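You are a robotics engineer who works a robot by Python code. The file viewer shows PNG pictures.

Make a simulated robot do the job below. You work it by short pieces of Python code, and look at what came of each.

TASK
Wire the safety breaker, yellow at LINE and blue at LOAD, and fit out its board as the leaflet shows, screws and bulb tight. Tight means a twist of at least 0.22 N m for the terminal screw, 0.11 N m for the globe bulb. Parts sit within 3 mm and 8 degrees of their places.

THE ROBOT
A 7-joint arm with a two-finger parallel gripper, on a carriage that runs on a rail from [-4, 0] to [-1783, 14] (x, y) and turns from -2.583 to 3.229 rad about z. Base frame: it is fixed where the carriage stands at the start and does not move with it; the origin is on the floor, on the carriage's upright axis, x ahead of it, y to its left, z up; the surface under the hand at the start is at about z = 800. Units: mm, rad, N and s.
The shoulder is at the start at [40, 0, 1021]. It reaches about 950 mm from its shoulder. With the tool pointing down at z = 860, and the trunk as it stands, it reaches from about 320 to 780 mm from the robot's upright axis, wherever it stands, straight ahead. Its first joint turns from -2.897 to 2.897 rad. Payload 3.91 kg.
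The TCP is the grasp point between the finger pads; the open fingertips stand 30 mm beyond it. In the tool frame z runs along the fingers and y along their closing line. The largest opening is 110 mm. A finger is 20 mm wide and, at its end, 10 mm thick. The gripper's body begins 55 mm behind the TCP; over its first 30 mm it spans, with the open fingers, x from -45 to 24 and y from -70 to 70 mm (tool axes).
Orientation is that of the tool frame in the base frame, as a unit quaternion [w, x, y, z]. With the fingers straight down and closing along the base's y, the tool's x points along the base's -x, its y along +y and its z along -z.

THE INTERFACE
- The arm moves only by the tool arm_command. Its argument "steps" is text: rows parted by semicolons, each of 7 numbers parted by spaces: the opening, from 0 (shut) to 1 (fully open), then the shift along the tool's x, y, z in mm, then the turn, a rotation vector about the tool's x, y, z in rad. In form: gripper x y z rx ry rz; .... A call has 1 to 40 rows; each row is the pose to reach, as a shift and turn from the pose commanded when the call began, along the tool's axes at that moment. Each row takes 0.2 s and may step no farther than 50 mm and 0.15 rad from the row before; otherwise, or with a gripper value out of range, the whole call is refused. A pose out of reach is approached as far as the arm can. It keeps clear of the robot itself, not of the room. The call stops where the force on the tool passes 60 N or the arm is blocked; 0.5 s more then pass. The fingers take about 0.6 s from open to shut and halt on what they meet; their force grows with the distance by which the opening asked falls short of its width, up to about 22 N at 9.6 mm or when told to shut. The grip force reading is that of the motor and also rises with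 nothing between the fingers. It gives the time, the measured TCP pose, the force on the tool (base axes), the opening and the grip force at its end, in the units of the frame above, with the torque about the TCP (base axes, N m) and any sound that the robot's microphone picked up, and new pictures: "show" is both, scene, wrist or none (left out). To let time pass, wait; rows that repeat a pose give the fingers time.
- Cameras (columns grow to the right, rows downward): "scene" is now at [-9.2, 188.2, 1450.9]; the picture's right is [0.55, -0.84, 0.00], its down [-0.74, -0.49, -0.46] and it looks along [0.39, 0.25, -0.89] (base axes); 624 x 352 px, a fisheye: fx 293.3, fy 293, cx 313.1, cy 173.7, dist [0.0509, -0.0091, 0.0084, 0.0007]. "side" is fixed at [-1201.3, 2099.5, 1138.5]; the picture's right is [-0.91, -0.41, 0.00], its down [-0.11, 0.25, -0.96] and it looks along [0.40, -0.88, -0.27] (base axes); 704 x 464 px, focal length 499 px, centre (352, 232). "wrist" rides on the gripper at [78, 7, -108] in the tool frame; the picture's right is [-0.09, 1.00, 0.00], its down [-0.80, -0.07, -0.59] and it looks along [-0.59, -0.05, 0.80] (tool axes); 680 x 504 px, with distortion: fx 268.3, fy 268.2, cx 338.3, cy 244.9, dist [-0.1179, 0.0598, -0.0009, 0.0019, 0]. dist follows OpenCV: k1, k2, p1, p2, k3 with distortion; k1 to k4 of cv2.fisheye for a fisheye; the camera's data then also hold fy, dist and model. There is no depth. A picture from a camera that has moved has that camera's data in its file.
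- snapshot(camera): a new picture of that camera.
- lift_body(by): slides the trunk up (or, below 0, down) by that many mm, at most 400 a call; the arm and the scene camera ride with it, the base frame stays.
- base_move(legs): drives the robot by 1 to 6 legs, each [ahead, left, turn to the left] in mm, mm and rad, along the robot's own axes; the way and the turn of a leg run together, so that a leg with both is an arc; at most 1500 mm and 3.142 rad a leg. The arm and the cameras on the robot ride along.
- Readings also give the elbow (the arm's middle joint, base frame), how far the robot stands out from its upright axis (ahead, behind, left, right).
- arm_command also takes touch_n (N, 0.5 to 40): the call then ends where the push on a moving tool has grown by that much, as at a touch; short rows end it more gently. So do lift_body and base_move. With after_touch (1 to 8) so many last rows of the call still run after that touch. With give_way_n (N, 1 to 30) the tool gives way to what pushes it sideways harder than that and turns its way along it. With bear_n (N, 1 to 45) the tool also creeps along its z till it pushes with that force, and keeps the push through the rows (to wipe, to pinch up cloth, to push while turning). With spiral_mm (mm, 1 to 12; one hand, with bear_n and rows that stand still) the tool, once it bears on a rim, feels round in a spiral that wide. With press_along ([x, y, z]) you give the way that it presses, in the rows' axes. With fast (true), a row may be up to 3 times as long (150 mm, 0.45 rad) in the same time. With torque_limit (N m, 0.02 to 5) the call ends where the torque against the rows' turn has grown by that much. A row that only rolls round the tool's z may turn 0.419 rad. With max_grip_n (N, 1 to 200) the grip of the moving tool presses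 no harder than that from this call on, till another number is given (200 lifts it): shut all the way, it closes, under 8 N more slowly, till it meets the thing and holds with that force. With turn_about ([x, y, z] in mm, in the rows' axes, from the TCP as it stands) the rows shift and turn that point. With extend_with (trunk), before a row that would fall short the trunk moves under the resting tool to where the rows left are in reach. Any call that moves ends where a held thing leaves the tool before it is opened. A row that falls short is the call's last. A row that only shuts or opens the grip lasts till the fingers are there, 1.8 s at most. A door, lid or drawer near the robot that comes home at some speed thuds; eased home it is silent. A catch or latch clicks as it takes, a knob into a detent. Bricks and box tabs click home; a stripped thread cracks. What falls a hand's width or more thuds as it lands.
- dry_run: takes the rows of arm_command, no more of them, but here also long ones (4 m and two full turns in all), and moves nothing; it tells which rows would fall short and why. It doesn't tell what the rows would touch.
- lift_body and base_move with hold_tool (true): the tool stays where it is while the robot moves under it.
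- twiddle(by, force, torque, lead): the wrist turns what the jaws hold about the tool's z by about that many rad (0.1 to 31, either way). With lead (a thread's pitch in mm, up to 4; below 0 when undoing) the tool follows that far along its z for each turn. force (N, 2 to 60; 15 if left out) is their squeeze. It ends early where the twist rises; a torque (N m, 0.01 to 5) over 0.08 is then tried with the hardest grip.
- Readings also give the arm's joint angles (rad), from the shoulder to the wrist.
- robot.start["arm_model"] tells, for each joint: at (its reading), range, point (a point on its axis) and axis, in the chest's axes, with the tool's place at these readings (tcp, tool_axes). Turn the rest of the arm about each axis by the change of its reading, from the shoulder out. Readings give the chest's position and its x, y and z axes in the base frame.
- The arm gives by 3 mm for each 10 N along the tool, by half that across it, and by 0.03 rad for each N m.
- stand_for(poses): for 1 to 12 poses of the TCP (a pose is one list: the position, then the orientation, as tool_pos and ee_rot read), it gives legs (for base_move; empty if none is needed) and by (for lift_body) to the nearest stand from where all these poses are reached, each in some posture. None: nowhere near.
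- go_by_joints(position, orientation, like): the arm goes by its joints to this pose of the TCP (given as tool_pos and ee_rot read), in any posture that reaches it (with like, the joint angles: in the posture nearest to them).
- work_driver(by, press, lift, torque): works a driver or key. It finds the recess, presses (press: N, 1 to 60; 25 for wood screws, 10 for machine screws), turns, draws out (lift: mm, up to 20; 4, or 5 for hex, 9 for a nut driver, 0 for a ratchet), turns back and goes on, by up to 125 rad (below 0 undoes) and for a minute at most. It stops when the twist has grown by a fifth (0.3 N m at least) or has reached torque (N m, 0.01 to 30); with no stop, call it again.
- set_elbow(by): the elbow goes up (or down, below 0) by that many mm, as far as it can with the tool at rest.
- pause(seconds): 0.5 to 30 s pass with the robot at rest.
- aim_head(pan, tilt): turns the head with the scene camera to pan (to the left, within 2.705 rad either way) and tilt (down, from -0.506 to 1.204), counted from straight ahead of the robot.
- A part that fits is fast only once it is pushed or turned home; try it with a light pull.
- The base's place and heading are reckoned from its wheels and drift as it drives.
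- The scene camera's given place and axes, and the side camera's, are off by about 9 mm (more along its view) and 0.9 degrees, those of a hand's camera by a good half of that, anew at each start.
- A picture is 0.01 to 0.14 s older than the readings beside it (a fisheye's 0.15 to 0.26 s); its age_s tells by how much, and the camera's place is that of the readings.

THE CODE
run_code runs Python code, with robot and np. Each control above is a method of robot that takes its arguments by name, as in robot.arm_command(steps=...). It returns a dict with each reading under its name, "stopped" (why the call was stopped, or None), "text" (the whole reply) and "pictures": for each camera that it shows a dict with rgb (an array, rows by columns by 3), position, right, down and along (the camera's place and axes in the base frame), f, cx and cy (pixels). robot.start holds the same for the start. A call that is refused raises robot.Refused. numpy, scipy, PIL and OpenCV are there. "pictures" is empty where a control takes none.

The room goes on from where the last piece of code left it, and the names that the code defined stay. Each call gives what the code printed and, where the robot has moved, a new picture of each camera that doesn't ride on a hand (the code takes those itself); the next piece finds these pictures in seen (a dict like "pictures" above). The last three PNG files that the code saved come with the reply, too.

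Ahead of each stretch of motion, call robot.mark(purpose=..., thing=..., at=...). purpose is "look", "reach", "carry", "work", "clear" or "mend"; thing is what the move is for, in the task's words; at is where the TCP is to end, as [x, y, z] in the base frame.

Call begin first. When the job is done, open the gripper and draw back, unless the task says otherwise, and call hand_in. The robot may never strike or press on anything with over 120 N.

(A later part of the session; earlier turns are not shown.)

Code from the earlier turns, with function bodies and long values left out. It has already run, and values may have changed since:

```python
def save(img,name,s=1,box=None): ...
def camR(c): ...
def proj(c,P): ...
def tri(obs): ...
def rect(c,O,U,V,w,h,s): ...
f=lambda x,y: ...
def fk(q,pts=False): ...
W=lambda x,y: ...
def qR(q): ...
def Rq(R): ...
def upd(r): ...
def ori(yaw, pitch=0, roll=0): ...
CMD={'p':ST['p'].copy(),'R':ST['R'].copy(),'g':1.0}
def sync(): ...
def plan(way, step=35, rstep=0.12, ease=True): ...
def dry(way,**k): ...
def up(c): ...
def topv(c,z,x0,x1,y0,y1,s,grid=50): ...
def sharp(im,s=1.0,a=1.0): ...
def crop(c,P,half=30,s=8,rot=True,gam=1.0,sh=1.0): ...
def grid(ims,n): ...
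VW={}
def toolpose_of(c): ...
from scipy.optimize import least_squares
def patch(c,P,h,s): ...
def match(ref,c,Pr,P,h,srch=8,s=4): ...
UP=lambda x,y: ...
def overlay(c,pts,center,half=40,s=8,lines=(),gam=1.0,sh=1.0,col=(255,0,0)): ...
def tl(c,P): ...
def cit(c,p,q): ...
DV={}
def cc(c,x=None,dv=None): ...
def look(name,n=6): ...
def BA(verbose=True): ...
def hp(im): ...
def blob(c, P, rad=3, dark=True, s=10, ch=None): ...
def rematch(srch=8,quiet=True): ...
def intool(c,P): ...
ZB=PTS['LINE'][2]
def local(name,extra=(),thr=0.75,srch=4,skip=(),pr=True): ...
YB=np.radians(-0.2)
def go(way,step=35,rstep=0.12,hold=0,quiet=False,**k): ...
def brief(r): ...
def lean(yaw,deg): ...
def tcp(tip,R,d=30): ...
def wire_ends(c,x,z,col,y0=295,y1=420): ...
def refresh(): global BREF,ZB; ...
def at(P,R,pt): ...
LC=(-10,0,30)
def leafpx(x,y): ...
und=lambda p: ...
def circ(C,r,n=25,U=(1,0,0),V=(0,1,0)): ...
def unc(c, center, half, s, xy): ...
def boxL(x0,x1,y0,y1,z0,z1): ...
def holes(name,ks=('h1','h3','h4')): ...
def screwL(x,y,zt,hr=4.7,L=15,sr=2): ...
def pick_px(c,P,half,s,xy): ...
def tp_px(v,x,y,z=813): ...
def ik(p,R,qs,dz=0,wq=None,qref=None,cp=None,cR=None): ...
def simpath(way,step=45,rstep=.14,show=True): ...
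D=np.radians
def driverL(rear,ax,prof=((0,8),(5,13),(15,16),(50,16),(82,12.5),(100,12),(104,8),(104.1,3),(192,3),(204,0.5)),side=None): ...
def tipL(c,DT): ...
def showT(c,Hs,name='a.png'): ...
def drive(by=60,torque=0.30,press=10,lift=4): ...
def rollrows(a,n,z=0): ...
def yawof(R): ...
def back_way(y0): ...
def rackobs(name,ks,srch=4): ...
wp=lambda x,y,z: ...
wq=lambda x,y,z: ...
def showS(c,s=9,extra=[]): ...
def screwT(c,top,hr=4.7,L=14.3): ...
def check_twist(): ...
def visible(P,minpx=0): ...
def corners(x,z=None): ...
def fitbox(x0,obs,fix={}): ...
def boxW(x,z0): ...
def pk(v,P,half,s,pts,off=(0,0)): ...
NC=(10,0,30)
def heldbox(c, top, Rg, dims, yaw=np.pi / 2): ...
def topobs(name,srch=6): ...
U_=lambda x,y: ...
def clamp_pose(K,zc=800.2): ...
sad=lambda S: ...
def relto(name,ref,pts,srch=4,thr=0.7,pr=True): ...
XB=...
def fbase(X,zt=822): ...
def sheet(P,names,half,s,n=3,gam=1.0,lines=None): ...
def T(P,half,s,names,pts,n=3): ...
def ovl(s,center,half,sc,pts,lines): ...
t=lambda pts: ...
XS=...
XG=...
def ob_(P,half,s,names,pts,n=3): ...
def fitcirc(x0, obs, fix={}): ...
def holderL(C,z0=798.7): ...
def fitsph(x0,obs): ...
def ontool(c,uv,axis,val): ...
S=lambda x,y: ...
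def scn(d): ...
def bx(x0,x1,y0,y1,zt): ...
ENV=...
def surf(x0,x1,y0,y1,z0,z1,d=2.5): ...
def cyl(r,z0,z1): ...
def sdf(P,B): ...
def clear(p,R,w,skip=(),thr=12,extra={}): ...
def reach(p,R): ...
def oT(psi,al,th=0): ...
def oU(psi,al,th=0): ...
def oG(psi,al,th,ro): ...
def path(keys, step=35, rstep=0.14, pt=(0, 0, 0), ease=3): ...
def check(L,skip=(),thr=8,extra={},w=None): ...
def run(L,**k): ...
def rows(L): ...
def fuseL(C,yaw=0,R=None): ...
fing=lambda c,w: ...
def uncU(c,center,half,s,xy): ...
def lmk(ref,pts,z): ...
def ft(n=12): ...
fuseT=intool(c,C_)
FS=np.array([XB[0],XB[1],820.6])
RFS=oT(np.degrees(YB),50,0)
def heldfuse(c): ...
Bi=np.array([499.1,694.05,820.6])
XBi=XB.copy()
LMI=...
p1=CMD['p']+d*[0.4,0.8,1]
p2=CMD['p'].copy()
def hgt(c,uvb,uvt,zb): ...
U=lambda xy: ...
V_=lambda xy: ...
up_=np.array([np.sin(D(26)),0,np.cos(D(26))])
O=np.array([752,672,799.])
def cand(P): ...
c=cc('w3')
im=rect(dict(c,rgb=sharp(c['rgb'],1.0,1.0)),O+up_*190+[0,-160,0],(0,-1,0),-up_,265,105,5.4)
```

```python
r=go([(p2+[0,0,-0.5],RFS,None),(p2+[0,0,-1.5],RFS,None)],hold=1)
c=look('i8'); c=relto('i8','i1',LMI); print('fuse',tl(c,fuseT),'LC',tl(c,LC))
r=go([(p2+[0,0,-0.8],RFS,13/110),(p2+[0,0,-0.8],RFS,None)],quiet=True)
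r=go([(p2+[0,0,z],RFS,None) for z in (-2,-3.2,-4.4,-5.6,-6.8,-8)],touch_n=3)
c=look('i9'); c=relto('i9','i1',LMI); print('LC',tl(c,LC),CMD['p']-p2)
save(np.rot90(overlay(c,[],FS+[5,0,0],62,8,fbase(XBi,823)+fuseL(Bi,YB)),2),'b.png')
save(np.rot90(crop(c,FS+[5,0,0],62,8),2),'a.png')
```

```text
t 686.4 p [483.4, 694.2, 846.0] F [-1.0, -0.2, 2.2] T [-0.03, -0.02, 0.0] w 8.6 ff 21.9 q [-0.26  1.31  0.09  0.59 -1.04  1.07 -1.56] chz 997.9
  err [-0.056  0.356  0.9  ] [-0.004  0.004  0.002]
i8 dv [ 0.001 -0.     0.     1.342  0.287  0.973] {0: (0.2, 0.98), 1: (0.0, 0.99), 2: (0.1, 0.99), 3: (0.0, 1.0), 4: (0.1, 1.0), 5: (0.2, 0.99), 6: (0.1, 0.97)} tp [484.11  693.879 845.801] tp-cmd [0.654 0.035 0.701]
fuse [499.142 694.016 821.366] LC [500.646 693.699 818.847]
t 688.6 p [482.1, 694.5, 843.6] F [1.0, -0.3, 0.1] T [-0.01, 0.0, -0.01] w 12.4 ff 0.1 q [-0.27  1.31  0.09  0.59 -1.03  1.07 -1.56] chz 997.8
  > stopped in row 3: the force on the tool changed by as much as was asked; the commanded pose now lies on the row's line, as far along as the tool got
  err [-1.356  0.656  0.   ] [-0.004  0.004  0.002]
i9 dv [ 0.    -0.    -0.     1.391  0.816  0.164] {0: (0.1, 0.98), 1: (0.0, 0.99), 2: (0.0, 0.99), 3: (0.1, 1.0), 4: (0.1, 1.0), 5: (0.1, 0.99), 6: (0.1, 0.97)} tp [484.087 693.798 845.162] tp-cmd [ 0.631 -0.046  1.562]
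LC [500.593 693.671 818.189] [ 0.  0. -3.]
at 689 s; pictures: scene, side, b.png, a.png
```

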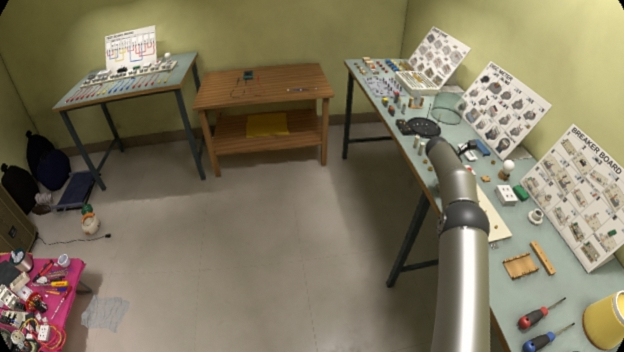

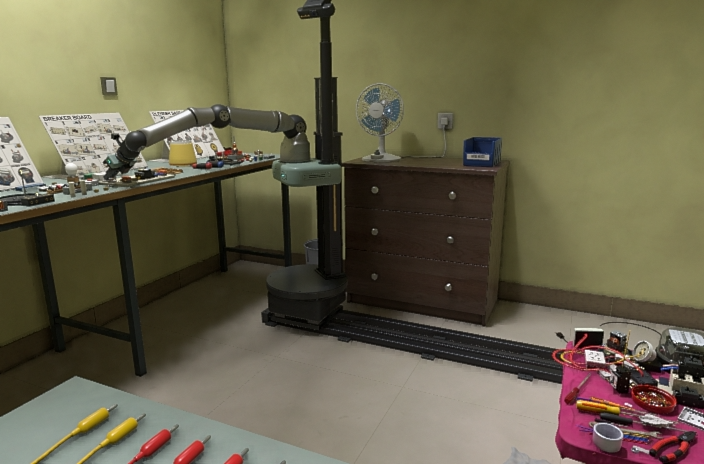

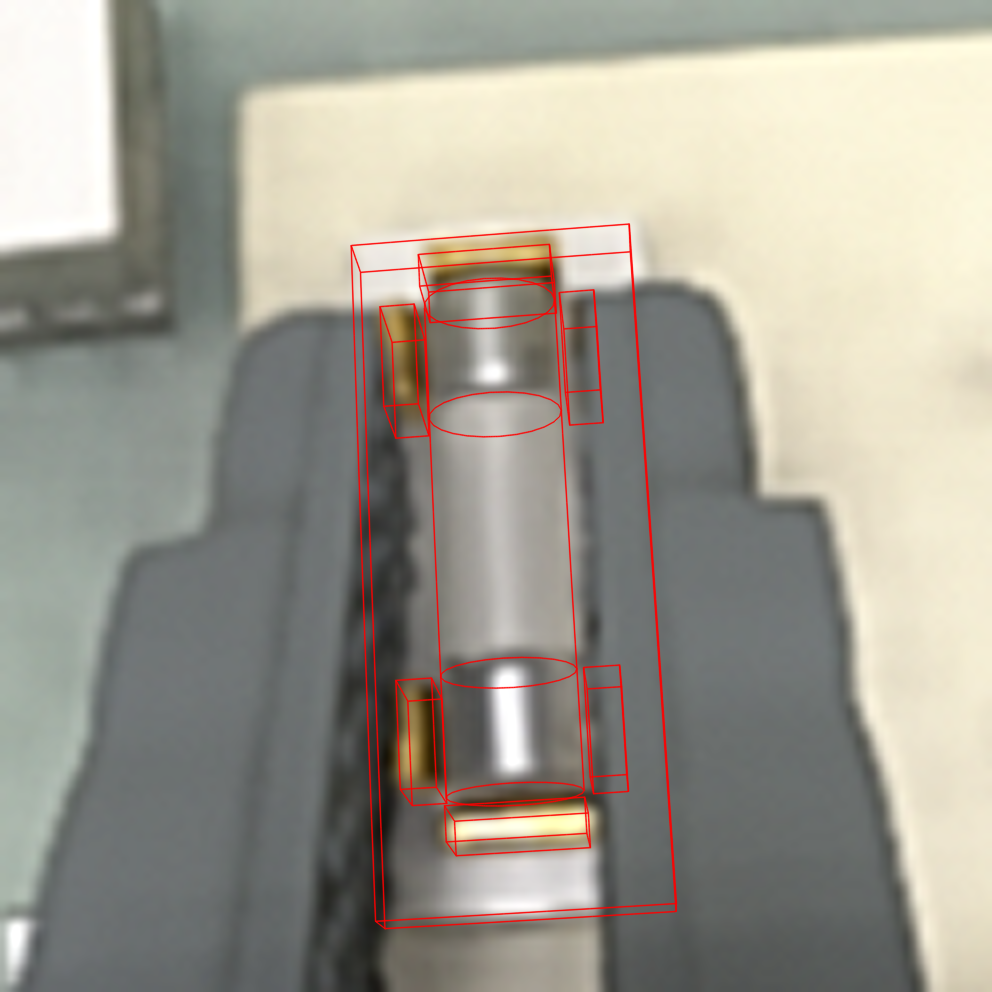

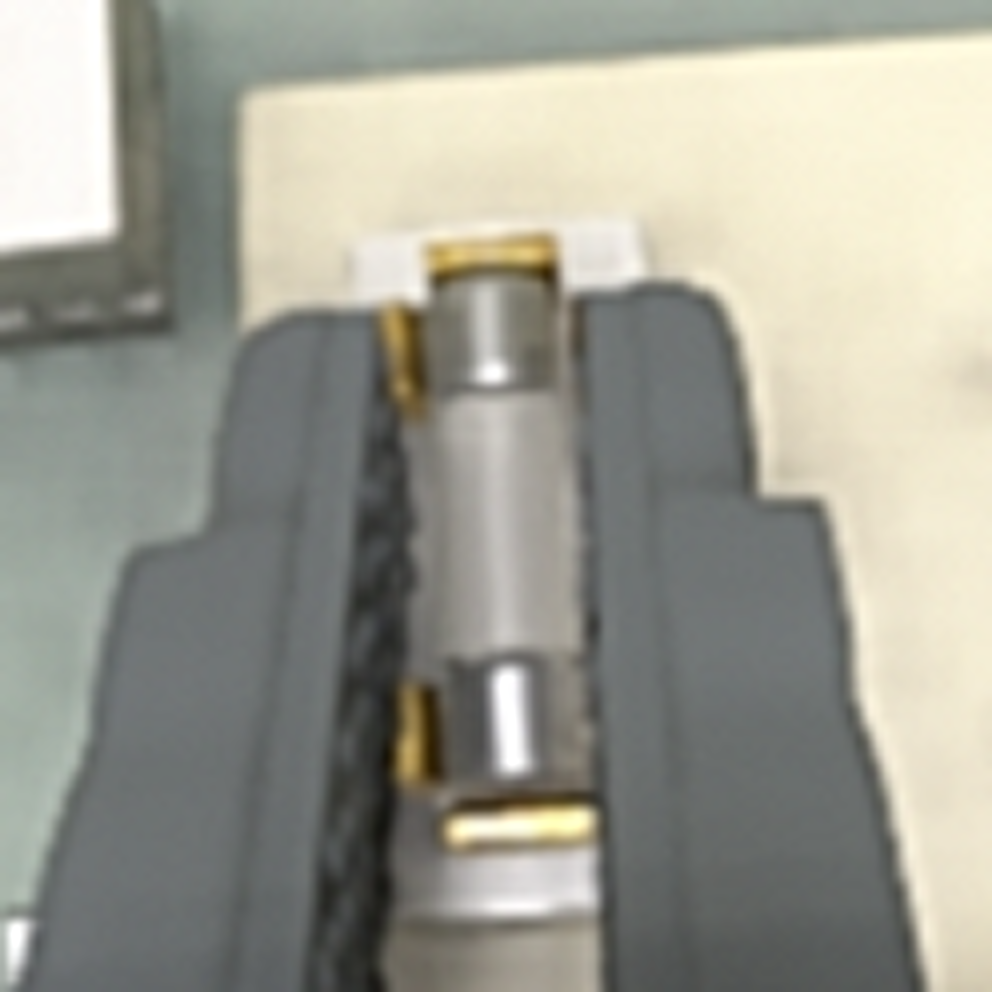

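```python
PGc=np.array([700,610,810.]); nG=['h2','h1','h5','i1','w2','P3']
save(sheet(PGc,nG,60,4,lines=None),'a.png')
PSc=np.array([624,611,820.]); nS=['h2','h1','i1','f3','w2','W7']
save(sheet(PSc,nS,80,3),'b.png')
```

```text
at 689 s; pictures: a.png, b.png
```

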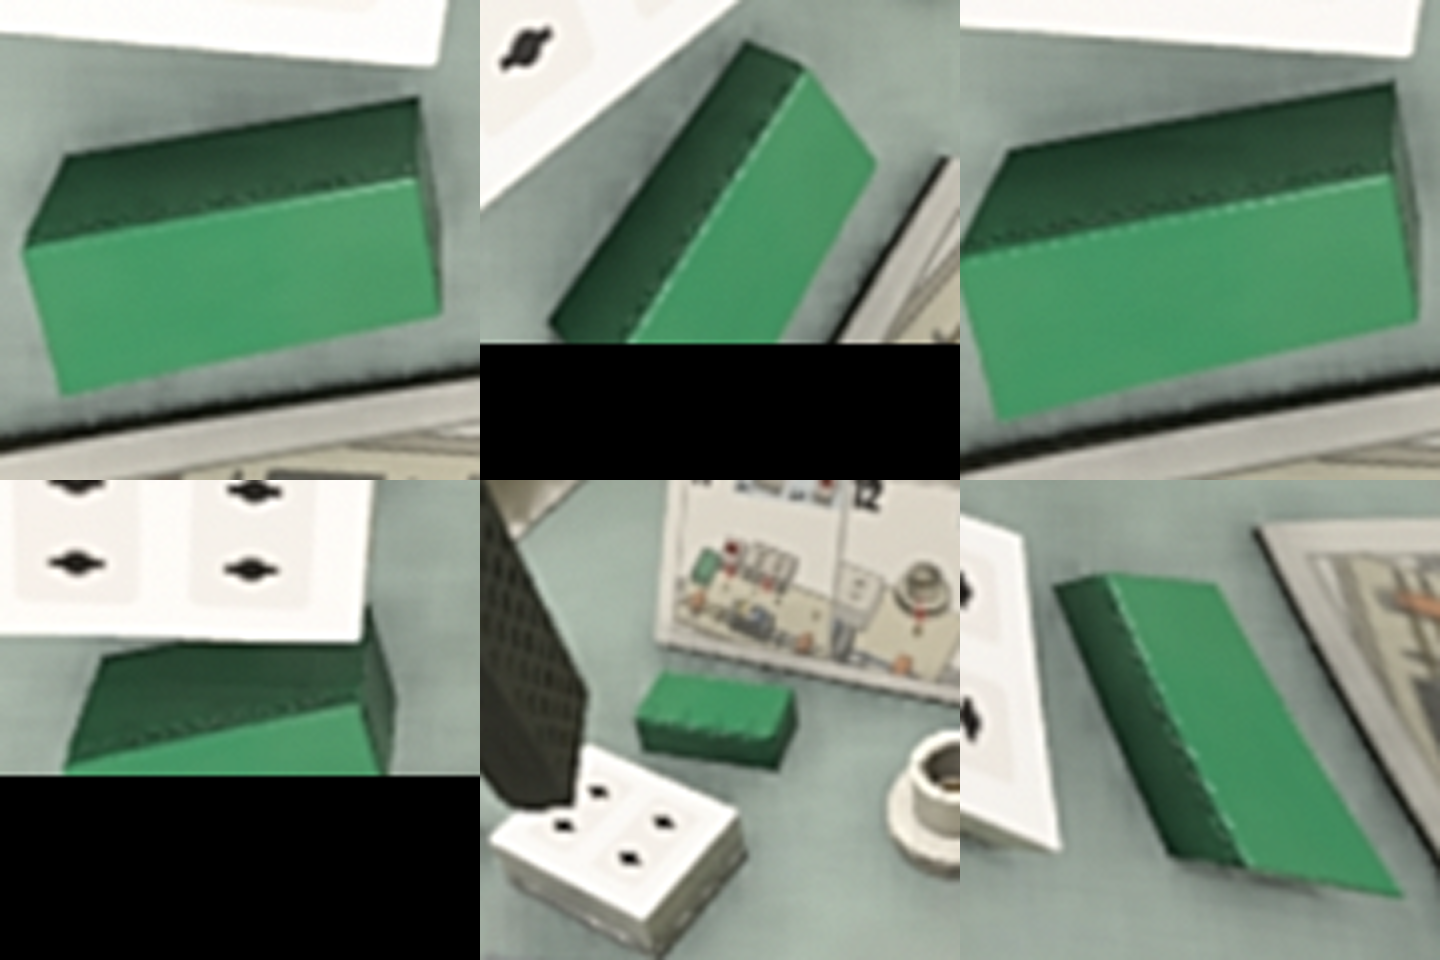

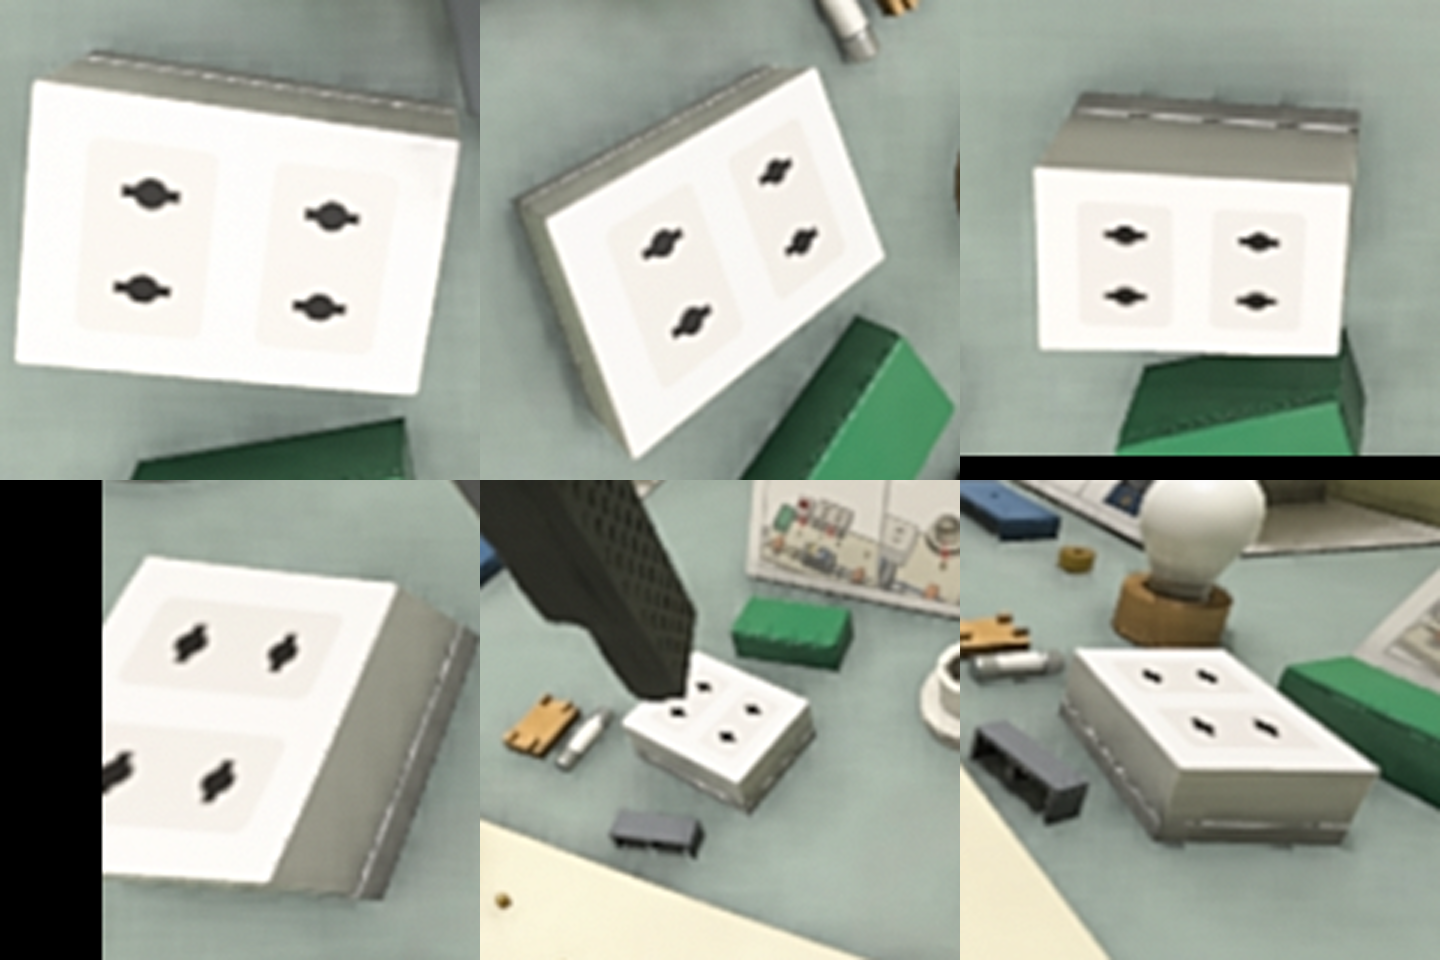

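```python
def pix(P,half,s,names,pts,n=3):
    w=2*half*s; o=[]
    for x,y in pts:
        i=int(x//w)+n*int(y//w); o.append((names[i],unc(cc(names[i]),P,half,s,(x%w,y%w))))
    return o
og=pix(PGc,60,4,nG,[(25,247),(64,397),(439,313),(414,179),(65,157),(419,97),(805,67),(877,163),(747,41),(548,321),(1000,422),(1416,319),(1390,175),(1010,150),(1394,81),(358,704),(102,659),(1108,573),(1218,582),(1403,895),(1248,866),(1055,587),(1168,854),(637,719),(778,738),(793,685),(662,672),(779,770)])
os_=pix(PSc,80,3,nS,[(35,81),(16,361),(417,394),(459,141),(93,51),(460,110),(548,216),(814,68),(885,257),(635,459),(513,201),(1035,167),(1040,349),(1338,354),(1349,184),(1081,93),(1360,110),(148,557),(396,584),(271,882),(383,899),(623,721),(739,782),(809,701),(749,812),(1180,769),(1378,772),(1223,649),(1076,649),(1158,841),(1342,843)])
def all8(X,z0=798.7): return np.vstack([corners(X),corners(X,z0)])
def bundle(boxes,obs,fixv=('f3',),z0=798.7):
    vs=sorted({n for o in obs for n,_ in o}); base={n:DV.get(n,np.zeros(6)).copy() for n in vs}
    asg=[[(n,int(np.argmin(np.linalg.norm(proj(cc(n),all8(X,z0))-uv,axis=1))),uv) for n,uv in o] for X,o in zip(boxes,obs)]
    nb=6*len(boxes)
    def res(x):
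        cs={n:cc(n,None,base[n]+x[nb+6*i:nb+6*i+6]) for i,n in enumerate(vs)}; o=[]
        for i,n in enumerate(vs):
            k=0.3 if n in fixv else 1; o+=list(x[nb+6*i:nb+6*i+3]/(0.002*k))+list(x[nb+6*i+3:nb+6*i+6]/(1.0*k))
        for b,A in enumerate(asg):
            C=all8(x[6*b:6*b+6],z0)
            for n,j,uv in A: o+=list((proj(cs[n],C[j])-uv)/0.4)
        return np.array(o)
    x0=np.r_[np.concatenate(boxes),np.zeros(6*len(vs))]; s=least_squares(res,x0,loss='soft_l1',x_scale=[1,1,.03,1,1,1]*len(boxes)+[.002,.002,.002,1,1,1]*len(vs))
    out=[s.x[6*b:6*b+6] for b in range(len(boxes))]
    for X in out: print(X[:2].round(1),round(np.degrees(X[2]),1),X[3:].round(1))
    dv={n:base[n]+s.x[nb+6*i:nb+6*i+6] for i,n in enumerate(vs)}; print({n:dv[n][3:].round(1).tolist() for n in vs},'rms',np.sqrt(np.mean(s.fun[6*len(vs):]**2))*0.4)
    return out,dv
(XG2,XS2),dvs=bundle([XG,XS],[og,os_])
```

```text
[700.5 611. ] 96.5 [ 61.1  29.2 819.6]
[624.1 611.6] 80.3 [ 74.5  54.7 825.3]
{'P3': [-1.0, 0.1, 0.7], 'W7': [0.2, -1.6, -0.3], 'f3': [-0.0, -0.6, -0.2], 'h1': [-0.7, -0.7, -0.7], 'h2': [0.2, -0.9, -0.8], 'h5': [0.5, 1.0, 0.5], 'i1': [-0.6, 0.0, -2.0], 'w2': [-0.2, 0.1, 2.0]} rms 0.50383997656647
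at 689 s; pictures: none, as the robot has not moved
```

```python
XG,XS=XG2,XS2; ENV['green']=XG.copy(); ENV['socket']=XS.copy(); ENV['cradle'][5]=805.8; ENV['fbase'][5]=815; ENV['fuse']=bx(478,517,688.5,699,825)
for k in ('p1','p2','p3','p4'): ENV[k][5]=817.5
ENV['p5'][5]=821
hG=np.array([np.cos(XG[2]-np.pi/2),np.sin(XG[2]-np.pi/2),0])
for psi,al,back,zc in [(6.5,52,6,806),(6.5,54,6,807),(6.5,55,4,808),(9,52,4,806),(10,51,4,806),(11,50,4,805),(12,49,4,805),(14,47,4,804),(16,46,2,804)]:
    R=oU(psi,al); p=at(np.array([XG[0],XG[1],zc])-back*hG,R,NC)
    R2=oU(psi-6.5+90-0.2,al); p2_=at((XB[0],XB[1]-back,zc+11.4),R2,NC)
    print(psi,al,back,zc,reach(p,R),clear(p,R,72,thr=10,skip=('green',)),'|',reach(p2_,R2),clear(p2_,R2,68,thr=10,skip=('green','fbase','clipN','clipF')))
print()
for psi,al,back,zc in [(6.5,52,6,808),(6.5,54,6,808),(10,51,4,806),(12,49,4,805)]:
    R=oT(psi,al); p=at(np.array([XG[0],XG[1],zc])-back*hG,R,LC); print(psi,al,reach(p,R),clear(p,R,72,thr=10,skip=('green',)))
```

```text
6.5 52 6 806 (743.8, 959) [(5.4, 'f+', 'socket'), (7.3, 'f+', 'bench'), (7.3, 'f-', 'bench')] | (670.8, 970) [(7.3, 'f+', 'board'), (7.3, 'f-', 'board')]
6.5 54 6 807 (740.0, 953) [(4.8, 'f+', 'socket'), (7.1, 'cam', 'board'), (8.3, 'f+', 'bench'), (8.3, 'f-', 'bench')] | (667.0, 965) [(8.3, 'f+', 'board'), (8.3, 'f-', 'board'), (8.9, 'cam', 'p5')]
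6.5 55 4 808 (739.6, 951) [(5.0, 'cam', 'board'), (6.2, 'f+', 'socket'), (9.3, 'f+', 'bench'), (9.3, 'f-', 'bench')] | (666.7, 962) [(8.4, 'cam', 'p5'), (9.3, 'f+', 'board'), (9.3, 'f-', 'board')]
9 52 4 806 (740.2, 959) [(5.5, 'f+', 'socket'), (7.3, 'f+', 'bench'), (7.3, 'f-', 'bench')] | (677.8, 970) [(7.3, 'f+', 'board'), (7.3, 'f-', 'board')]
10 51 4 806 (740.4, 962) [(5.7, 'f+', 'socket'), (7.3, 'f+', 'bench'), (7.3, 'f-', 'bench')] | (681.9, 973) [(7.3, 'f+', 'board'), (7.3, 'f-', 'board')]
11 50 4 805 (740.7, 964) [(5.2, 'f+', 'socket'), (6.3, 'f+', 'bench'), (6.3, 'f-', 'bench')] | (686.0, 975) [(6.3, 'f+', 'board'), (6.3, 'f-', 'board')]
12 49 4 805 (741.2, 967) [(5.3, 'f+', 'socket'), (6.3, 'f+', 'bench'), (6.3, 'f-', 'bench')] | (690.1, 978) [(6.3, 'f+', 'board'), (6.3, 'f-', 'board')]
14 47 4 804 (742.7, 972) [(4.9, 'f+', 'socket'), (5.3, 'f+', 'bench'), (5.3, 'f-', 'bench')] | (698.3, 983) [(5.3, 'f+', 'board'), (5.3, 'f-', 'board')]
16 46 2 804 (743.8, 974) [(5.3, 'f+', 'bench'), (5.3, 'f-', 'bench'), (5.9, 'f+', 'socket')] | (706.0, 986) [(5.3, 'f+', 'board'), (5.3, 'f-', 'board')]

6.5 52 (743.8, 961) [(6.9, 'f-', 'socket'), (7.5, 'box', 'socket'), (9.3, 'f+', 'bench'), (9.3, 'f-', 'bench')]
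6.5 54 (740.0, 954) [(4.4, 'box', 'socket'), (5.6, 'f-', 'socket'), (9.3, 'f+', 'bench'), (9.3, 'f-', 'bench')]
10 51 (740.4, 962) [(5.7, 'f-', 'socket'), (7.0, 'box', 'socket'), (7.3, 'f+', 'bench'), (7.3, 'f-', 'bench')]
12 49 (741.2, 967) [(5.3, 'f-', 'socket'), (6.3, 'f+', 'bench'), (6.3, 'f-', 'bench'), (9.1, 'box', 'socket')]
at 689 s; pictures: none, as the robot has not moved
```

```python
RG_=oT(10,52); Gc=np.array([XG[0],XG[1],807.5])-6*hG; pG=at(Gc,RG_,LC)
print(reach(pG,RG_),clear(pG,RG_,72,thr=10,skip=('green',)))
l0=CMD['p']+CMD['R']@np.array(LC,float); g0=CMD['g']
L=path([[*l0,-0.2,50,0,-180,g0],[*(l0+[0,0,16]),-0.2,50,0,-180,g0],[*(l0+[25,-10,34]),1,50,0,-180,.25],[620,645,852,7,51,0,-180,.6],[*(Gc+[-12,1,30]),10,52,0,-180,72/110],[*(Gc+[-1,0,18]),10,52,0,-180,72/110]],step=35,pt=LC)
check(L,thr=8)
```

```text
(736.8, 960) [(5.1, 'f-', 'socket'), (7.0, 'box', 'socket'), (8.8, 'f+', 'bench'), (8.8, 'f-', 'bench')]
0 [483. 694. 860.] (728.2, 991) [-0.3  1.3  0.1  0.6 -1.   1.1 -1.6] 0.0 [(7.7, 'f+', 'fuse'), (7.7, 'f-', 'fuse')]
1 [506. 684. 877.] (726.8, 1009) [-0.2  1.3  0.1  0.6 -1.   1.  -1.6] 0.0 []
2 [536. 672. 878.] (725.2, 1009) [-0.2  1.2  0.1  0.6 -1.   1.  -1.7] 0.0 []
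3 [565. 660. 879.] (724.6, 1009) [-0.1  1.2  0.1  0.7 -1.   0.9 -1.7] 0.0 []
4 [594. 647. 879.] (725.3, 1008) [-0.1  1.2  0.1  0.6 -1.   0.9 -1.8] 0.0 []
5 [623. 632. 877.] (726.1, 1005) [-0.   1.3  0.1  0.6 -1.1  0.8 -1.8] 0.0 []
6 [649. 616. 870.] (726.8, 997) [ 0.   1.3  0.1  0.6 -1.1  0.7 -1.8] 0.0 []
7 [667. 608. 863.] (730.4, 989) [ 0.   1.3  0.1  0.6 -1.   0.7 -1.9] 0.0 []
8 [675. 607. 855.] (735.3, 982) [ 0.1  1.4  0.2  0.5 -1.   0.7 -1.9] 0.0 []
9 [676. 607. 852.] (736.1, 978) [ 0.1  1.4  0.2  0.5 -1.   0.7 -1.9] 0.0 [(7.9, 'f+', 'green')]
every row is in reach
at 689 s; pictures: scene, side
```

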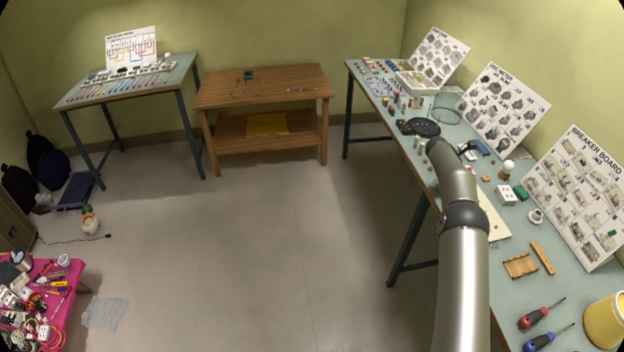

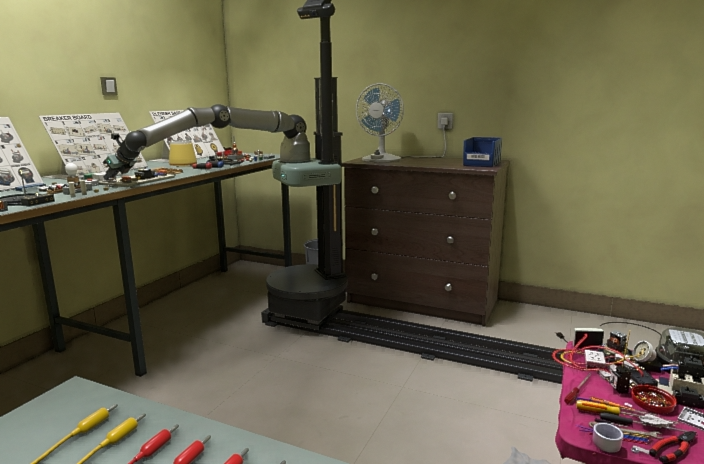

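```python
robot.mark(purpose="reach",thing="green fuse cover",at=[float(v) for v in pG])
r=run([(CMD['p']+[0,0,6],RFS,g0)]+L)
c=look('j1'); print(c['tp']-CMD['p'], tl(c,LC))
save(c['rgb'],'a.png',2)
save(np.rot90(overlay(c,[tl(c,LC)],(700,611,815),110,5,boxW(XG,798.7)+boxW(XS,798.7)+fing(c,72)),2),'b.png')
```

```text
t 691.2 p [675.0, 609.1, 853.9] F [0.2, 0.6, -0.4] T [0.0, -0.01, 0.02] w 72.2 ff 0.0 q [ 0.04  1.38  0.15  0.46 -1.    0.74 -1.97] chz 997.8
  err [-1.278  1.781  2.05 ] [-0.003  0.003  0.   ]
[1.113 0.185 1.656] [694.474 610.477 827.061]
at 691 s; pictures: scene, side, a.png, b.png
```

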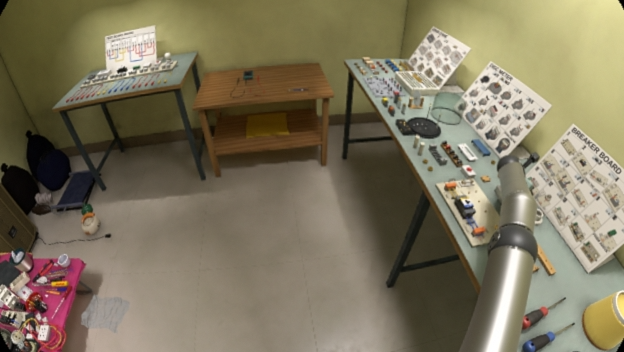

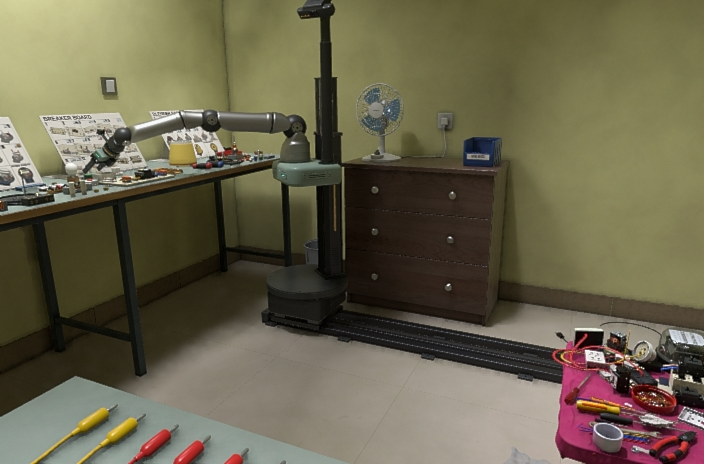

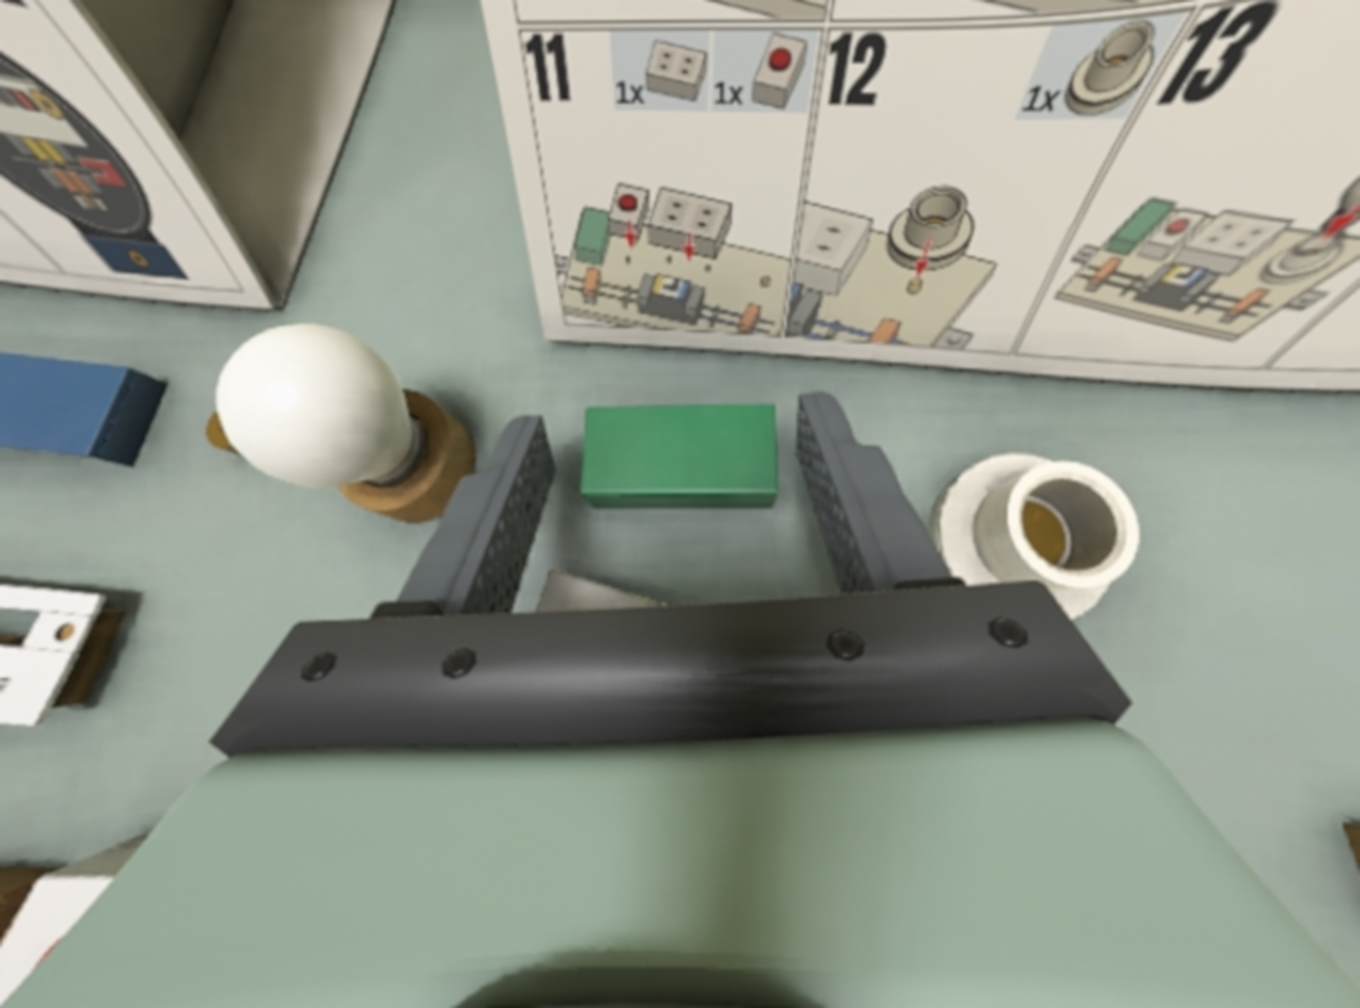

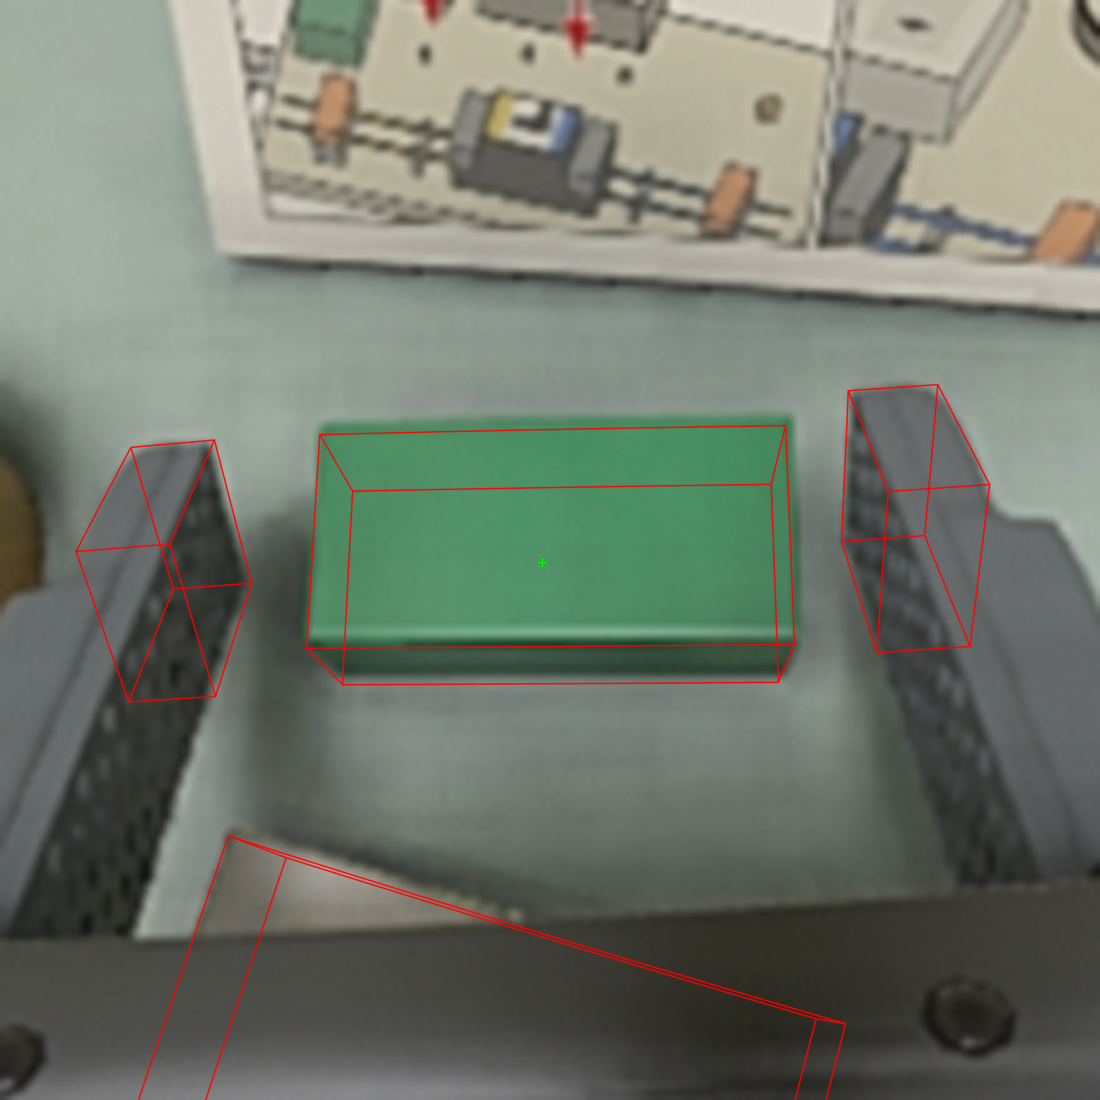

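```python
p=pG+[0.5,-0.8,0.5]
r=go([(p+[0,0,8],RG_,None),(p+[0,0,3],RG_,None),(p,RG_,None)],touch_n=5)
assert not r['stopped']
r=go([(None,None,0.0)],hold=2)
c=look('j2'); print(c['tp']-CMD['p'], tl(c,LC))
save(np.rot90(overlay(c,[tl(c,LC)],(700,611,815),80,7,boxW(XG,798.7)),2),'b.png')
save(crop(c,(700,611,815),80,7),'a.png')
```

```text
t 692.4 p [677.5, 607.7, 836.6] F [0.7, 0.1, 0.0] T [0.0, 0.05, 0.0] w 72.2 ff 0.0 q [ 0.04  1.4   0.14  0.44 -1.    0.73 -1.95] chz 997.8
  err [-0.278  1.181  2.25 ] [-0.004  0.003  0.002]
t 693.4 p [677.5, 607.6, 836.3] F [-0.1, 0.2, 1.1] T [0.03, 0.02, 0.02] w 61.6 ff 21.7 q [ 0.04  1.41  0.14  0.44 -1.    0.73 -1.96] chz 997.8
  > mean force: [-0.07, -0.05, -0.05]
  err [-0.278  1.081  1.95 ] [-0.004  0.003  0.002]
[0.474 0.996 1.536] [695.326 610.495 809.437]
at 693 s; pictures: scene, side, b.png, a.png
```

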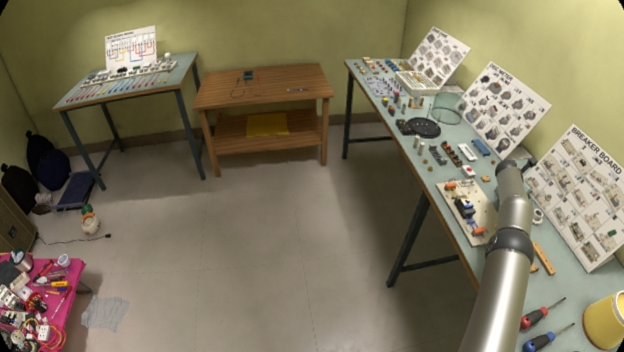

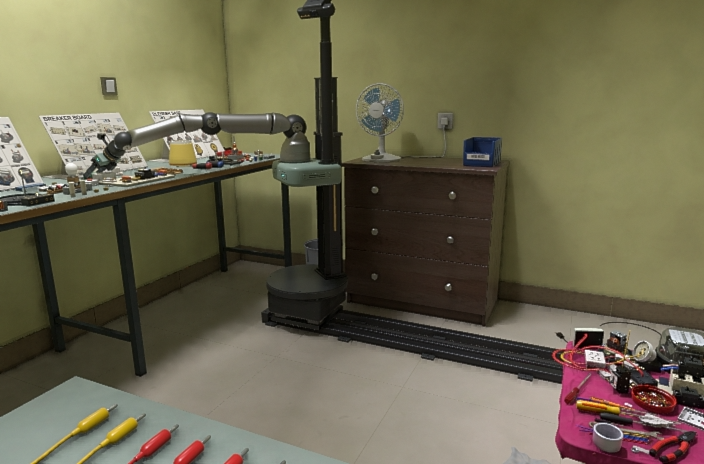

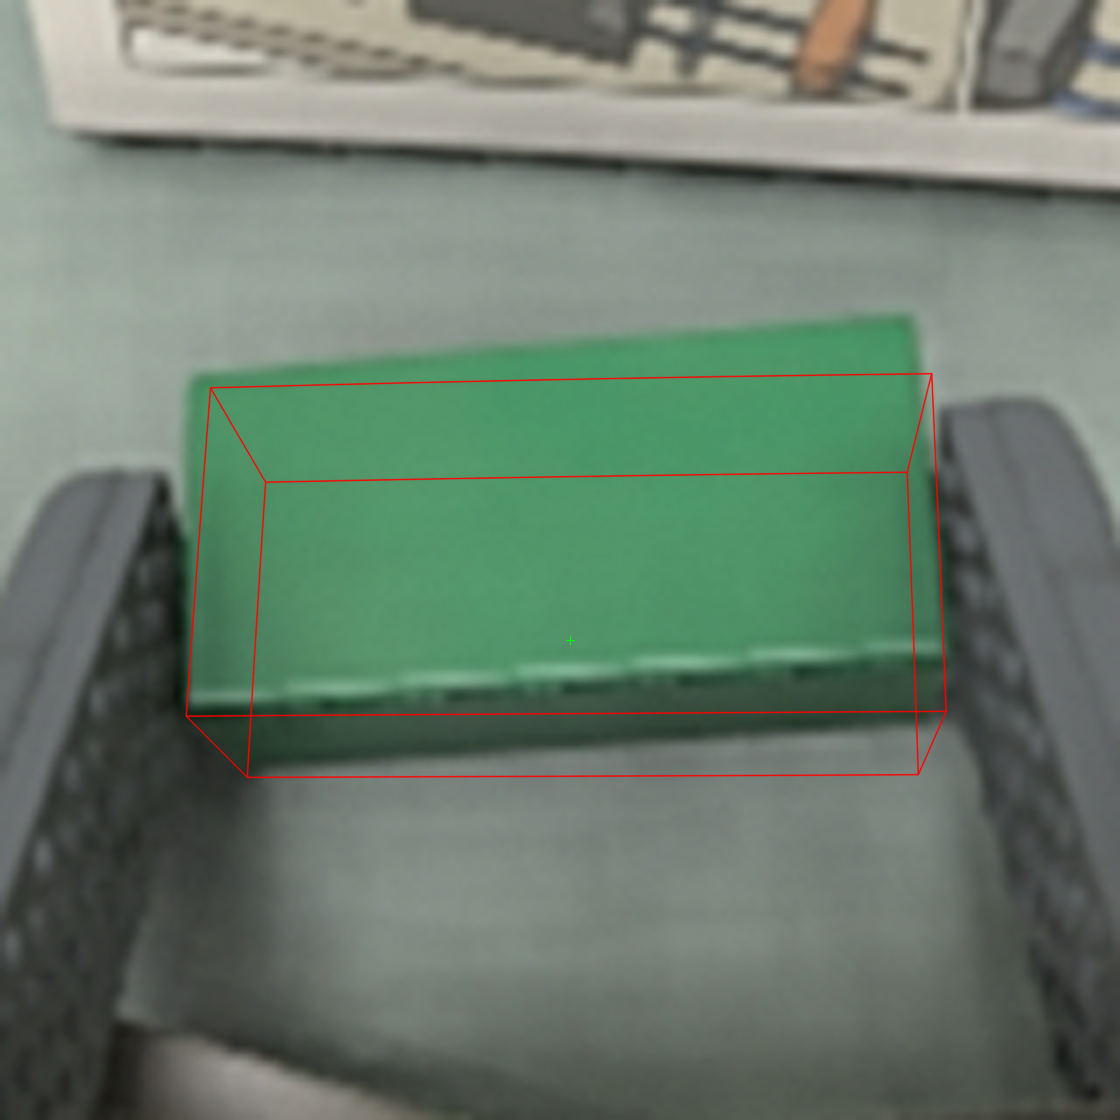

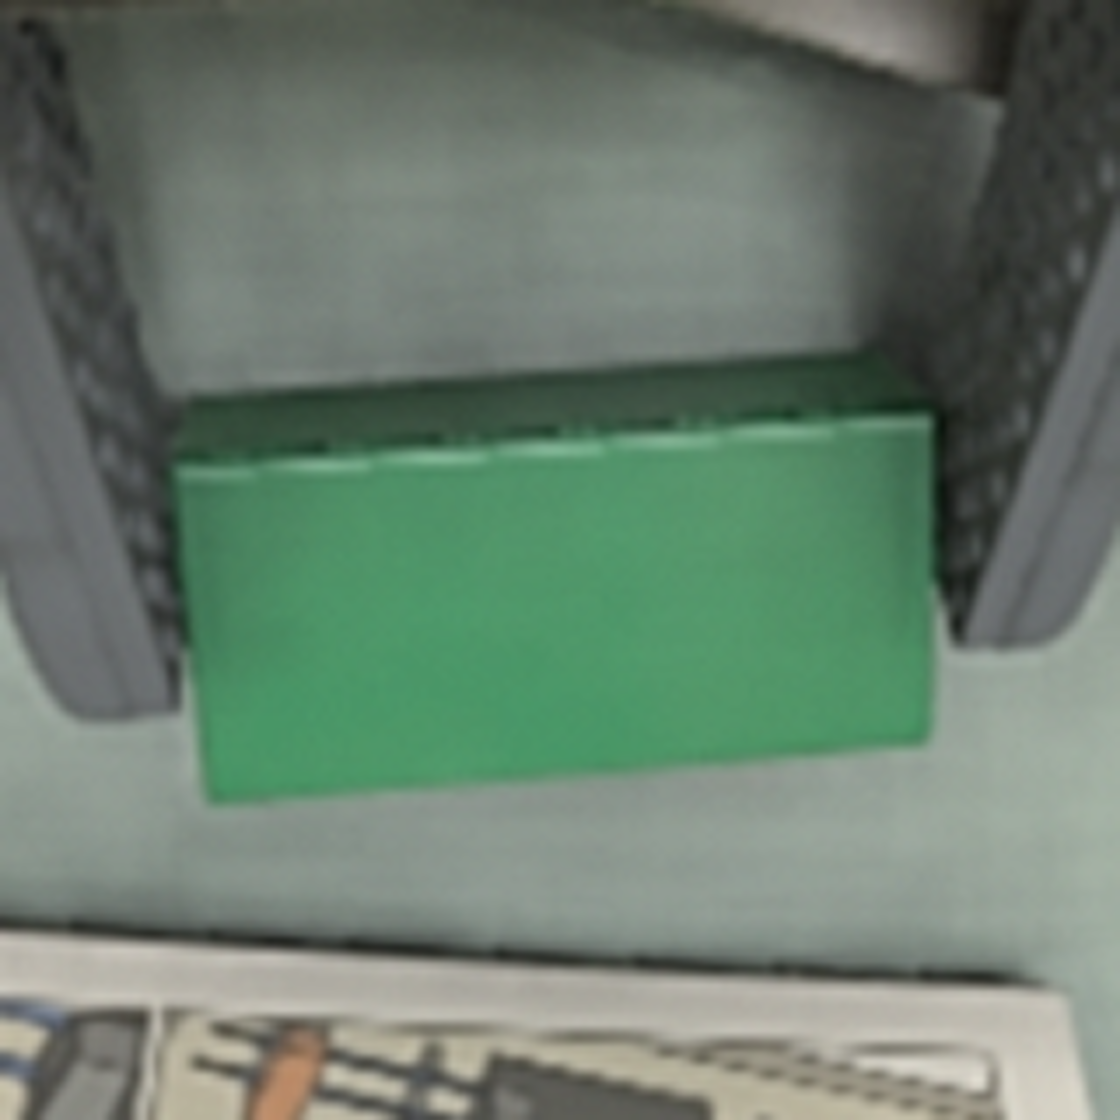

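```python
Pc=(700,611,815); U=lambda xy:unc(c,Pc,80,7,xy)
Xg=fitbox([702,611,D(100),62,29,820],[(c,[U(p) for p in [(174,463),(935,414),(930,742),(207,804)]])],fix={3:61.9})
sol=least_squares(lambda z:np.concatenate([proj(c,corners(Xg,z[0]))[int(np.argmin(np.linalg.norm(proj(c,corners(Xg,799))-U(p),axis=1)))]-U(p) for p in [(187,402),(873,352)]]),[799.]); print('bottom',sol.x,sol.fun)
topG=intool(c,(Xg[0],Xg[1],Xg[5])); print(topG, np.degrees(np.arctan2(*(c['tR'][:,1][[1,0]]))))
RGS=oT(89.8,52); GS=np.array([XB[0],XB[1],ZB+21]); pGS=at(GS,RGS,topG); print(pGS,reach(pGS,RGS))
held=dict(held=topG+surf(-14.7,14.7,-31,31,-21,0,3)@oT(0,52))
t0=CMD['p']+RG_@topG
L=path([[*t0,10,52,0,-180,0],[*(t0+[-1,0,16]),10,52,0,-180,0],[*(t0+[-25,2,52]),14,48,0,-172,0],[600,615,915,35,36,0,-70,0],[535,635,915,65,36,0,70,0],[*(GS+[4,-38,48]),87,48,0,172,0],[*(GS+[0,-32,26]),89.8,52,0,180,0]],step=40,rstep=0.27,pt=topG)
check(L,skip=('green',),thr=12,extra=held,w=62)
A=np.array([[float(v) for v in r_.split()] for r_ in rows(L).split(';')]); print(np.linalg.norm(np.diff(A[:,4:],axis=0),axis=1).round(2))
```

```text
box [703.5 612.3] yaw 100.0 LWz [ 61.9  29.9 819.1] rms 0.26
bottom [799.782] [-1.539  0.359 -0.67  -0.428]
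[ 2.78  -0.301 30.552] -79.86438900348898
[497.594 668.057 847.719] (669.3, 974)
0 [676. 607. 854.] (735.4, 980) [ 0.   1.4  0.1  0.5 -1.   0.7 -1.9] 0.0 []
1 [655. 607. 887.] (723.2, 1023) [ 0.1  1.2  0.2  0.7 -1.   0.7 -1.9] 0.0 []
2 [638. 607. 905.] (713.6, 1051) [ 0.1  1.1  0.2  0.8 -0.9  0.7 -1.7] 0.0 []
3 [626. 607. 916.] (707.3, 1069) [ 0.1  1.1  0.2  0.8 -0.8  0.7 -1.5] 0.0 []
4 [614. 607. 925.] (701.9, 1083) [ 0.1  1.1  0.2  0.8 -0.7  0.7 -1.3] 0.0 []
5 [603. 607. 933.] (696.7, 1095) [ 0.1  1.   0.2  0.9 -0.6  0.7 -1.1] 0.0 []
6 [593. 607. 938.] (690.9, 1103) [ 0.1  1.   0.2  0.9 -0.5  0.7 -0.9] 0.0 []
7 [583. 607. 940.] (683.6, 1106) [ 0.1  1.   0.2  1.  -0.5  0.7 -0.7] 0.0 []
8 [574. 607. 941.] (676.4, 1106) [ 0.1  0.9  0.2  1.  -0.4  0.6 -0.5] 0.0 []
9 [567. 608. 941.] (670.8, 1107) [ 0.1  0.9  0.2  1.  -0.3  0.6 -0.3] 0.0 []
10 [559. 610. 941.] (666.5, 1107) [ 0.1  0.9  0.1  1.1 -0.2  0.6 -0.1] 0.0 []
11 [552. 611. 941.] (663.3, 1107) [ 0.1  0.9  0.1  1.1 -0.1  0.6  0.1] 0.0 []
12 [546. 613. 941.] (661.0, 1107) [ 0.1  0.9  0.1  1.1 -0.   0.5  0.2] 0.0 []
13 [540. 615. 941.] (659.6, 1107) [0.1 0.9 0.1 1.1 0.1 0.6 0.4] 0.0 []
14 [534. 617. 941.] (658.9, 1107) [0.1 0.9 0.1 1.1 0.2 0.6 0.6] 0.0 []
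15 [528. 619. 940.] (658.9, 1106) [0.1 0.9 0.1 1.1 0.3 0.6 0.8] 0.0 []
16 [523. 621. 937.] (657.2, 1101) [0.1 0.9 0.1 1.1 0.4 0.6 1. ] 0.0 []
17 [518. 623. 932.] (654.5, 1092) [0.1 0.9 0.1 1.2 0.5 0.6 1.1] 0.0 []
18 [513. 625. 924.] (651.6, 1080) [0.1 0.9 0.1 1.2 0.6 0.5 1.3] 0.0 []
19 [508. 627. 916.] (649.2, 1066) [0.1 0.9 0.1 1.2 0.7 0.5 1.4] 0.0 []
20 [503. 629. 905.] (647.6, 1047) [0.2 0.9 0.2 1.2 0.8 0.5 1.5] 0.0 []
21 [500. 633. 892.] (647.0, 1025) [0.2 0.9 0.2 1.2 0.9 0.5 1.5] 0.0 []
22 [498. 636. 878.] (647.0, 1006) [0.3 1.  0.3 1.2 1.  0.5 1.5] 0.0 []
23 [498. 636. 874.] (647.0, 1000) [0.3 1.  0.3 1.2 1.  0.5 1.5] 0.0 []
every row is in reach
[0.12 0.25 0.26 0.26 0.26 0.26 0.26 0.26 0.26 0.27 0.27 0.27 0.28 0.29 0.31 0.32 0.36 0.42 0.51 0.65 0.53 0.28 0.04]
at 693 s; pictures: scene, side
```

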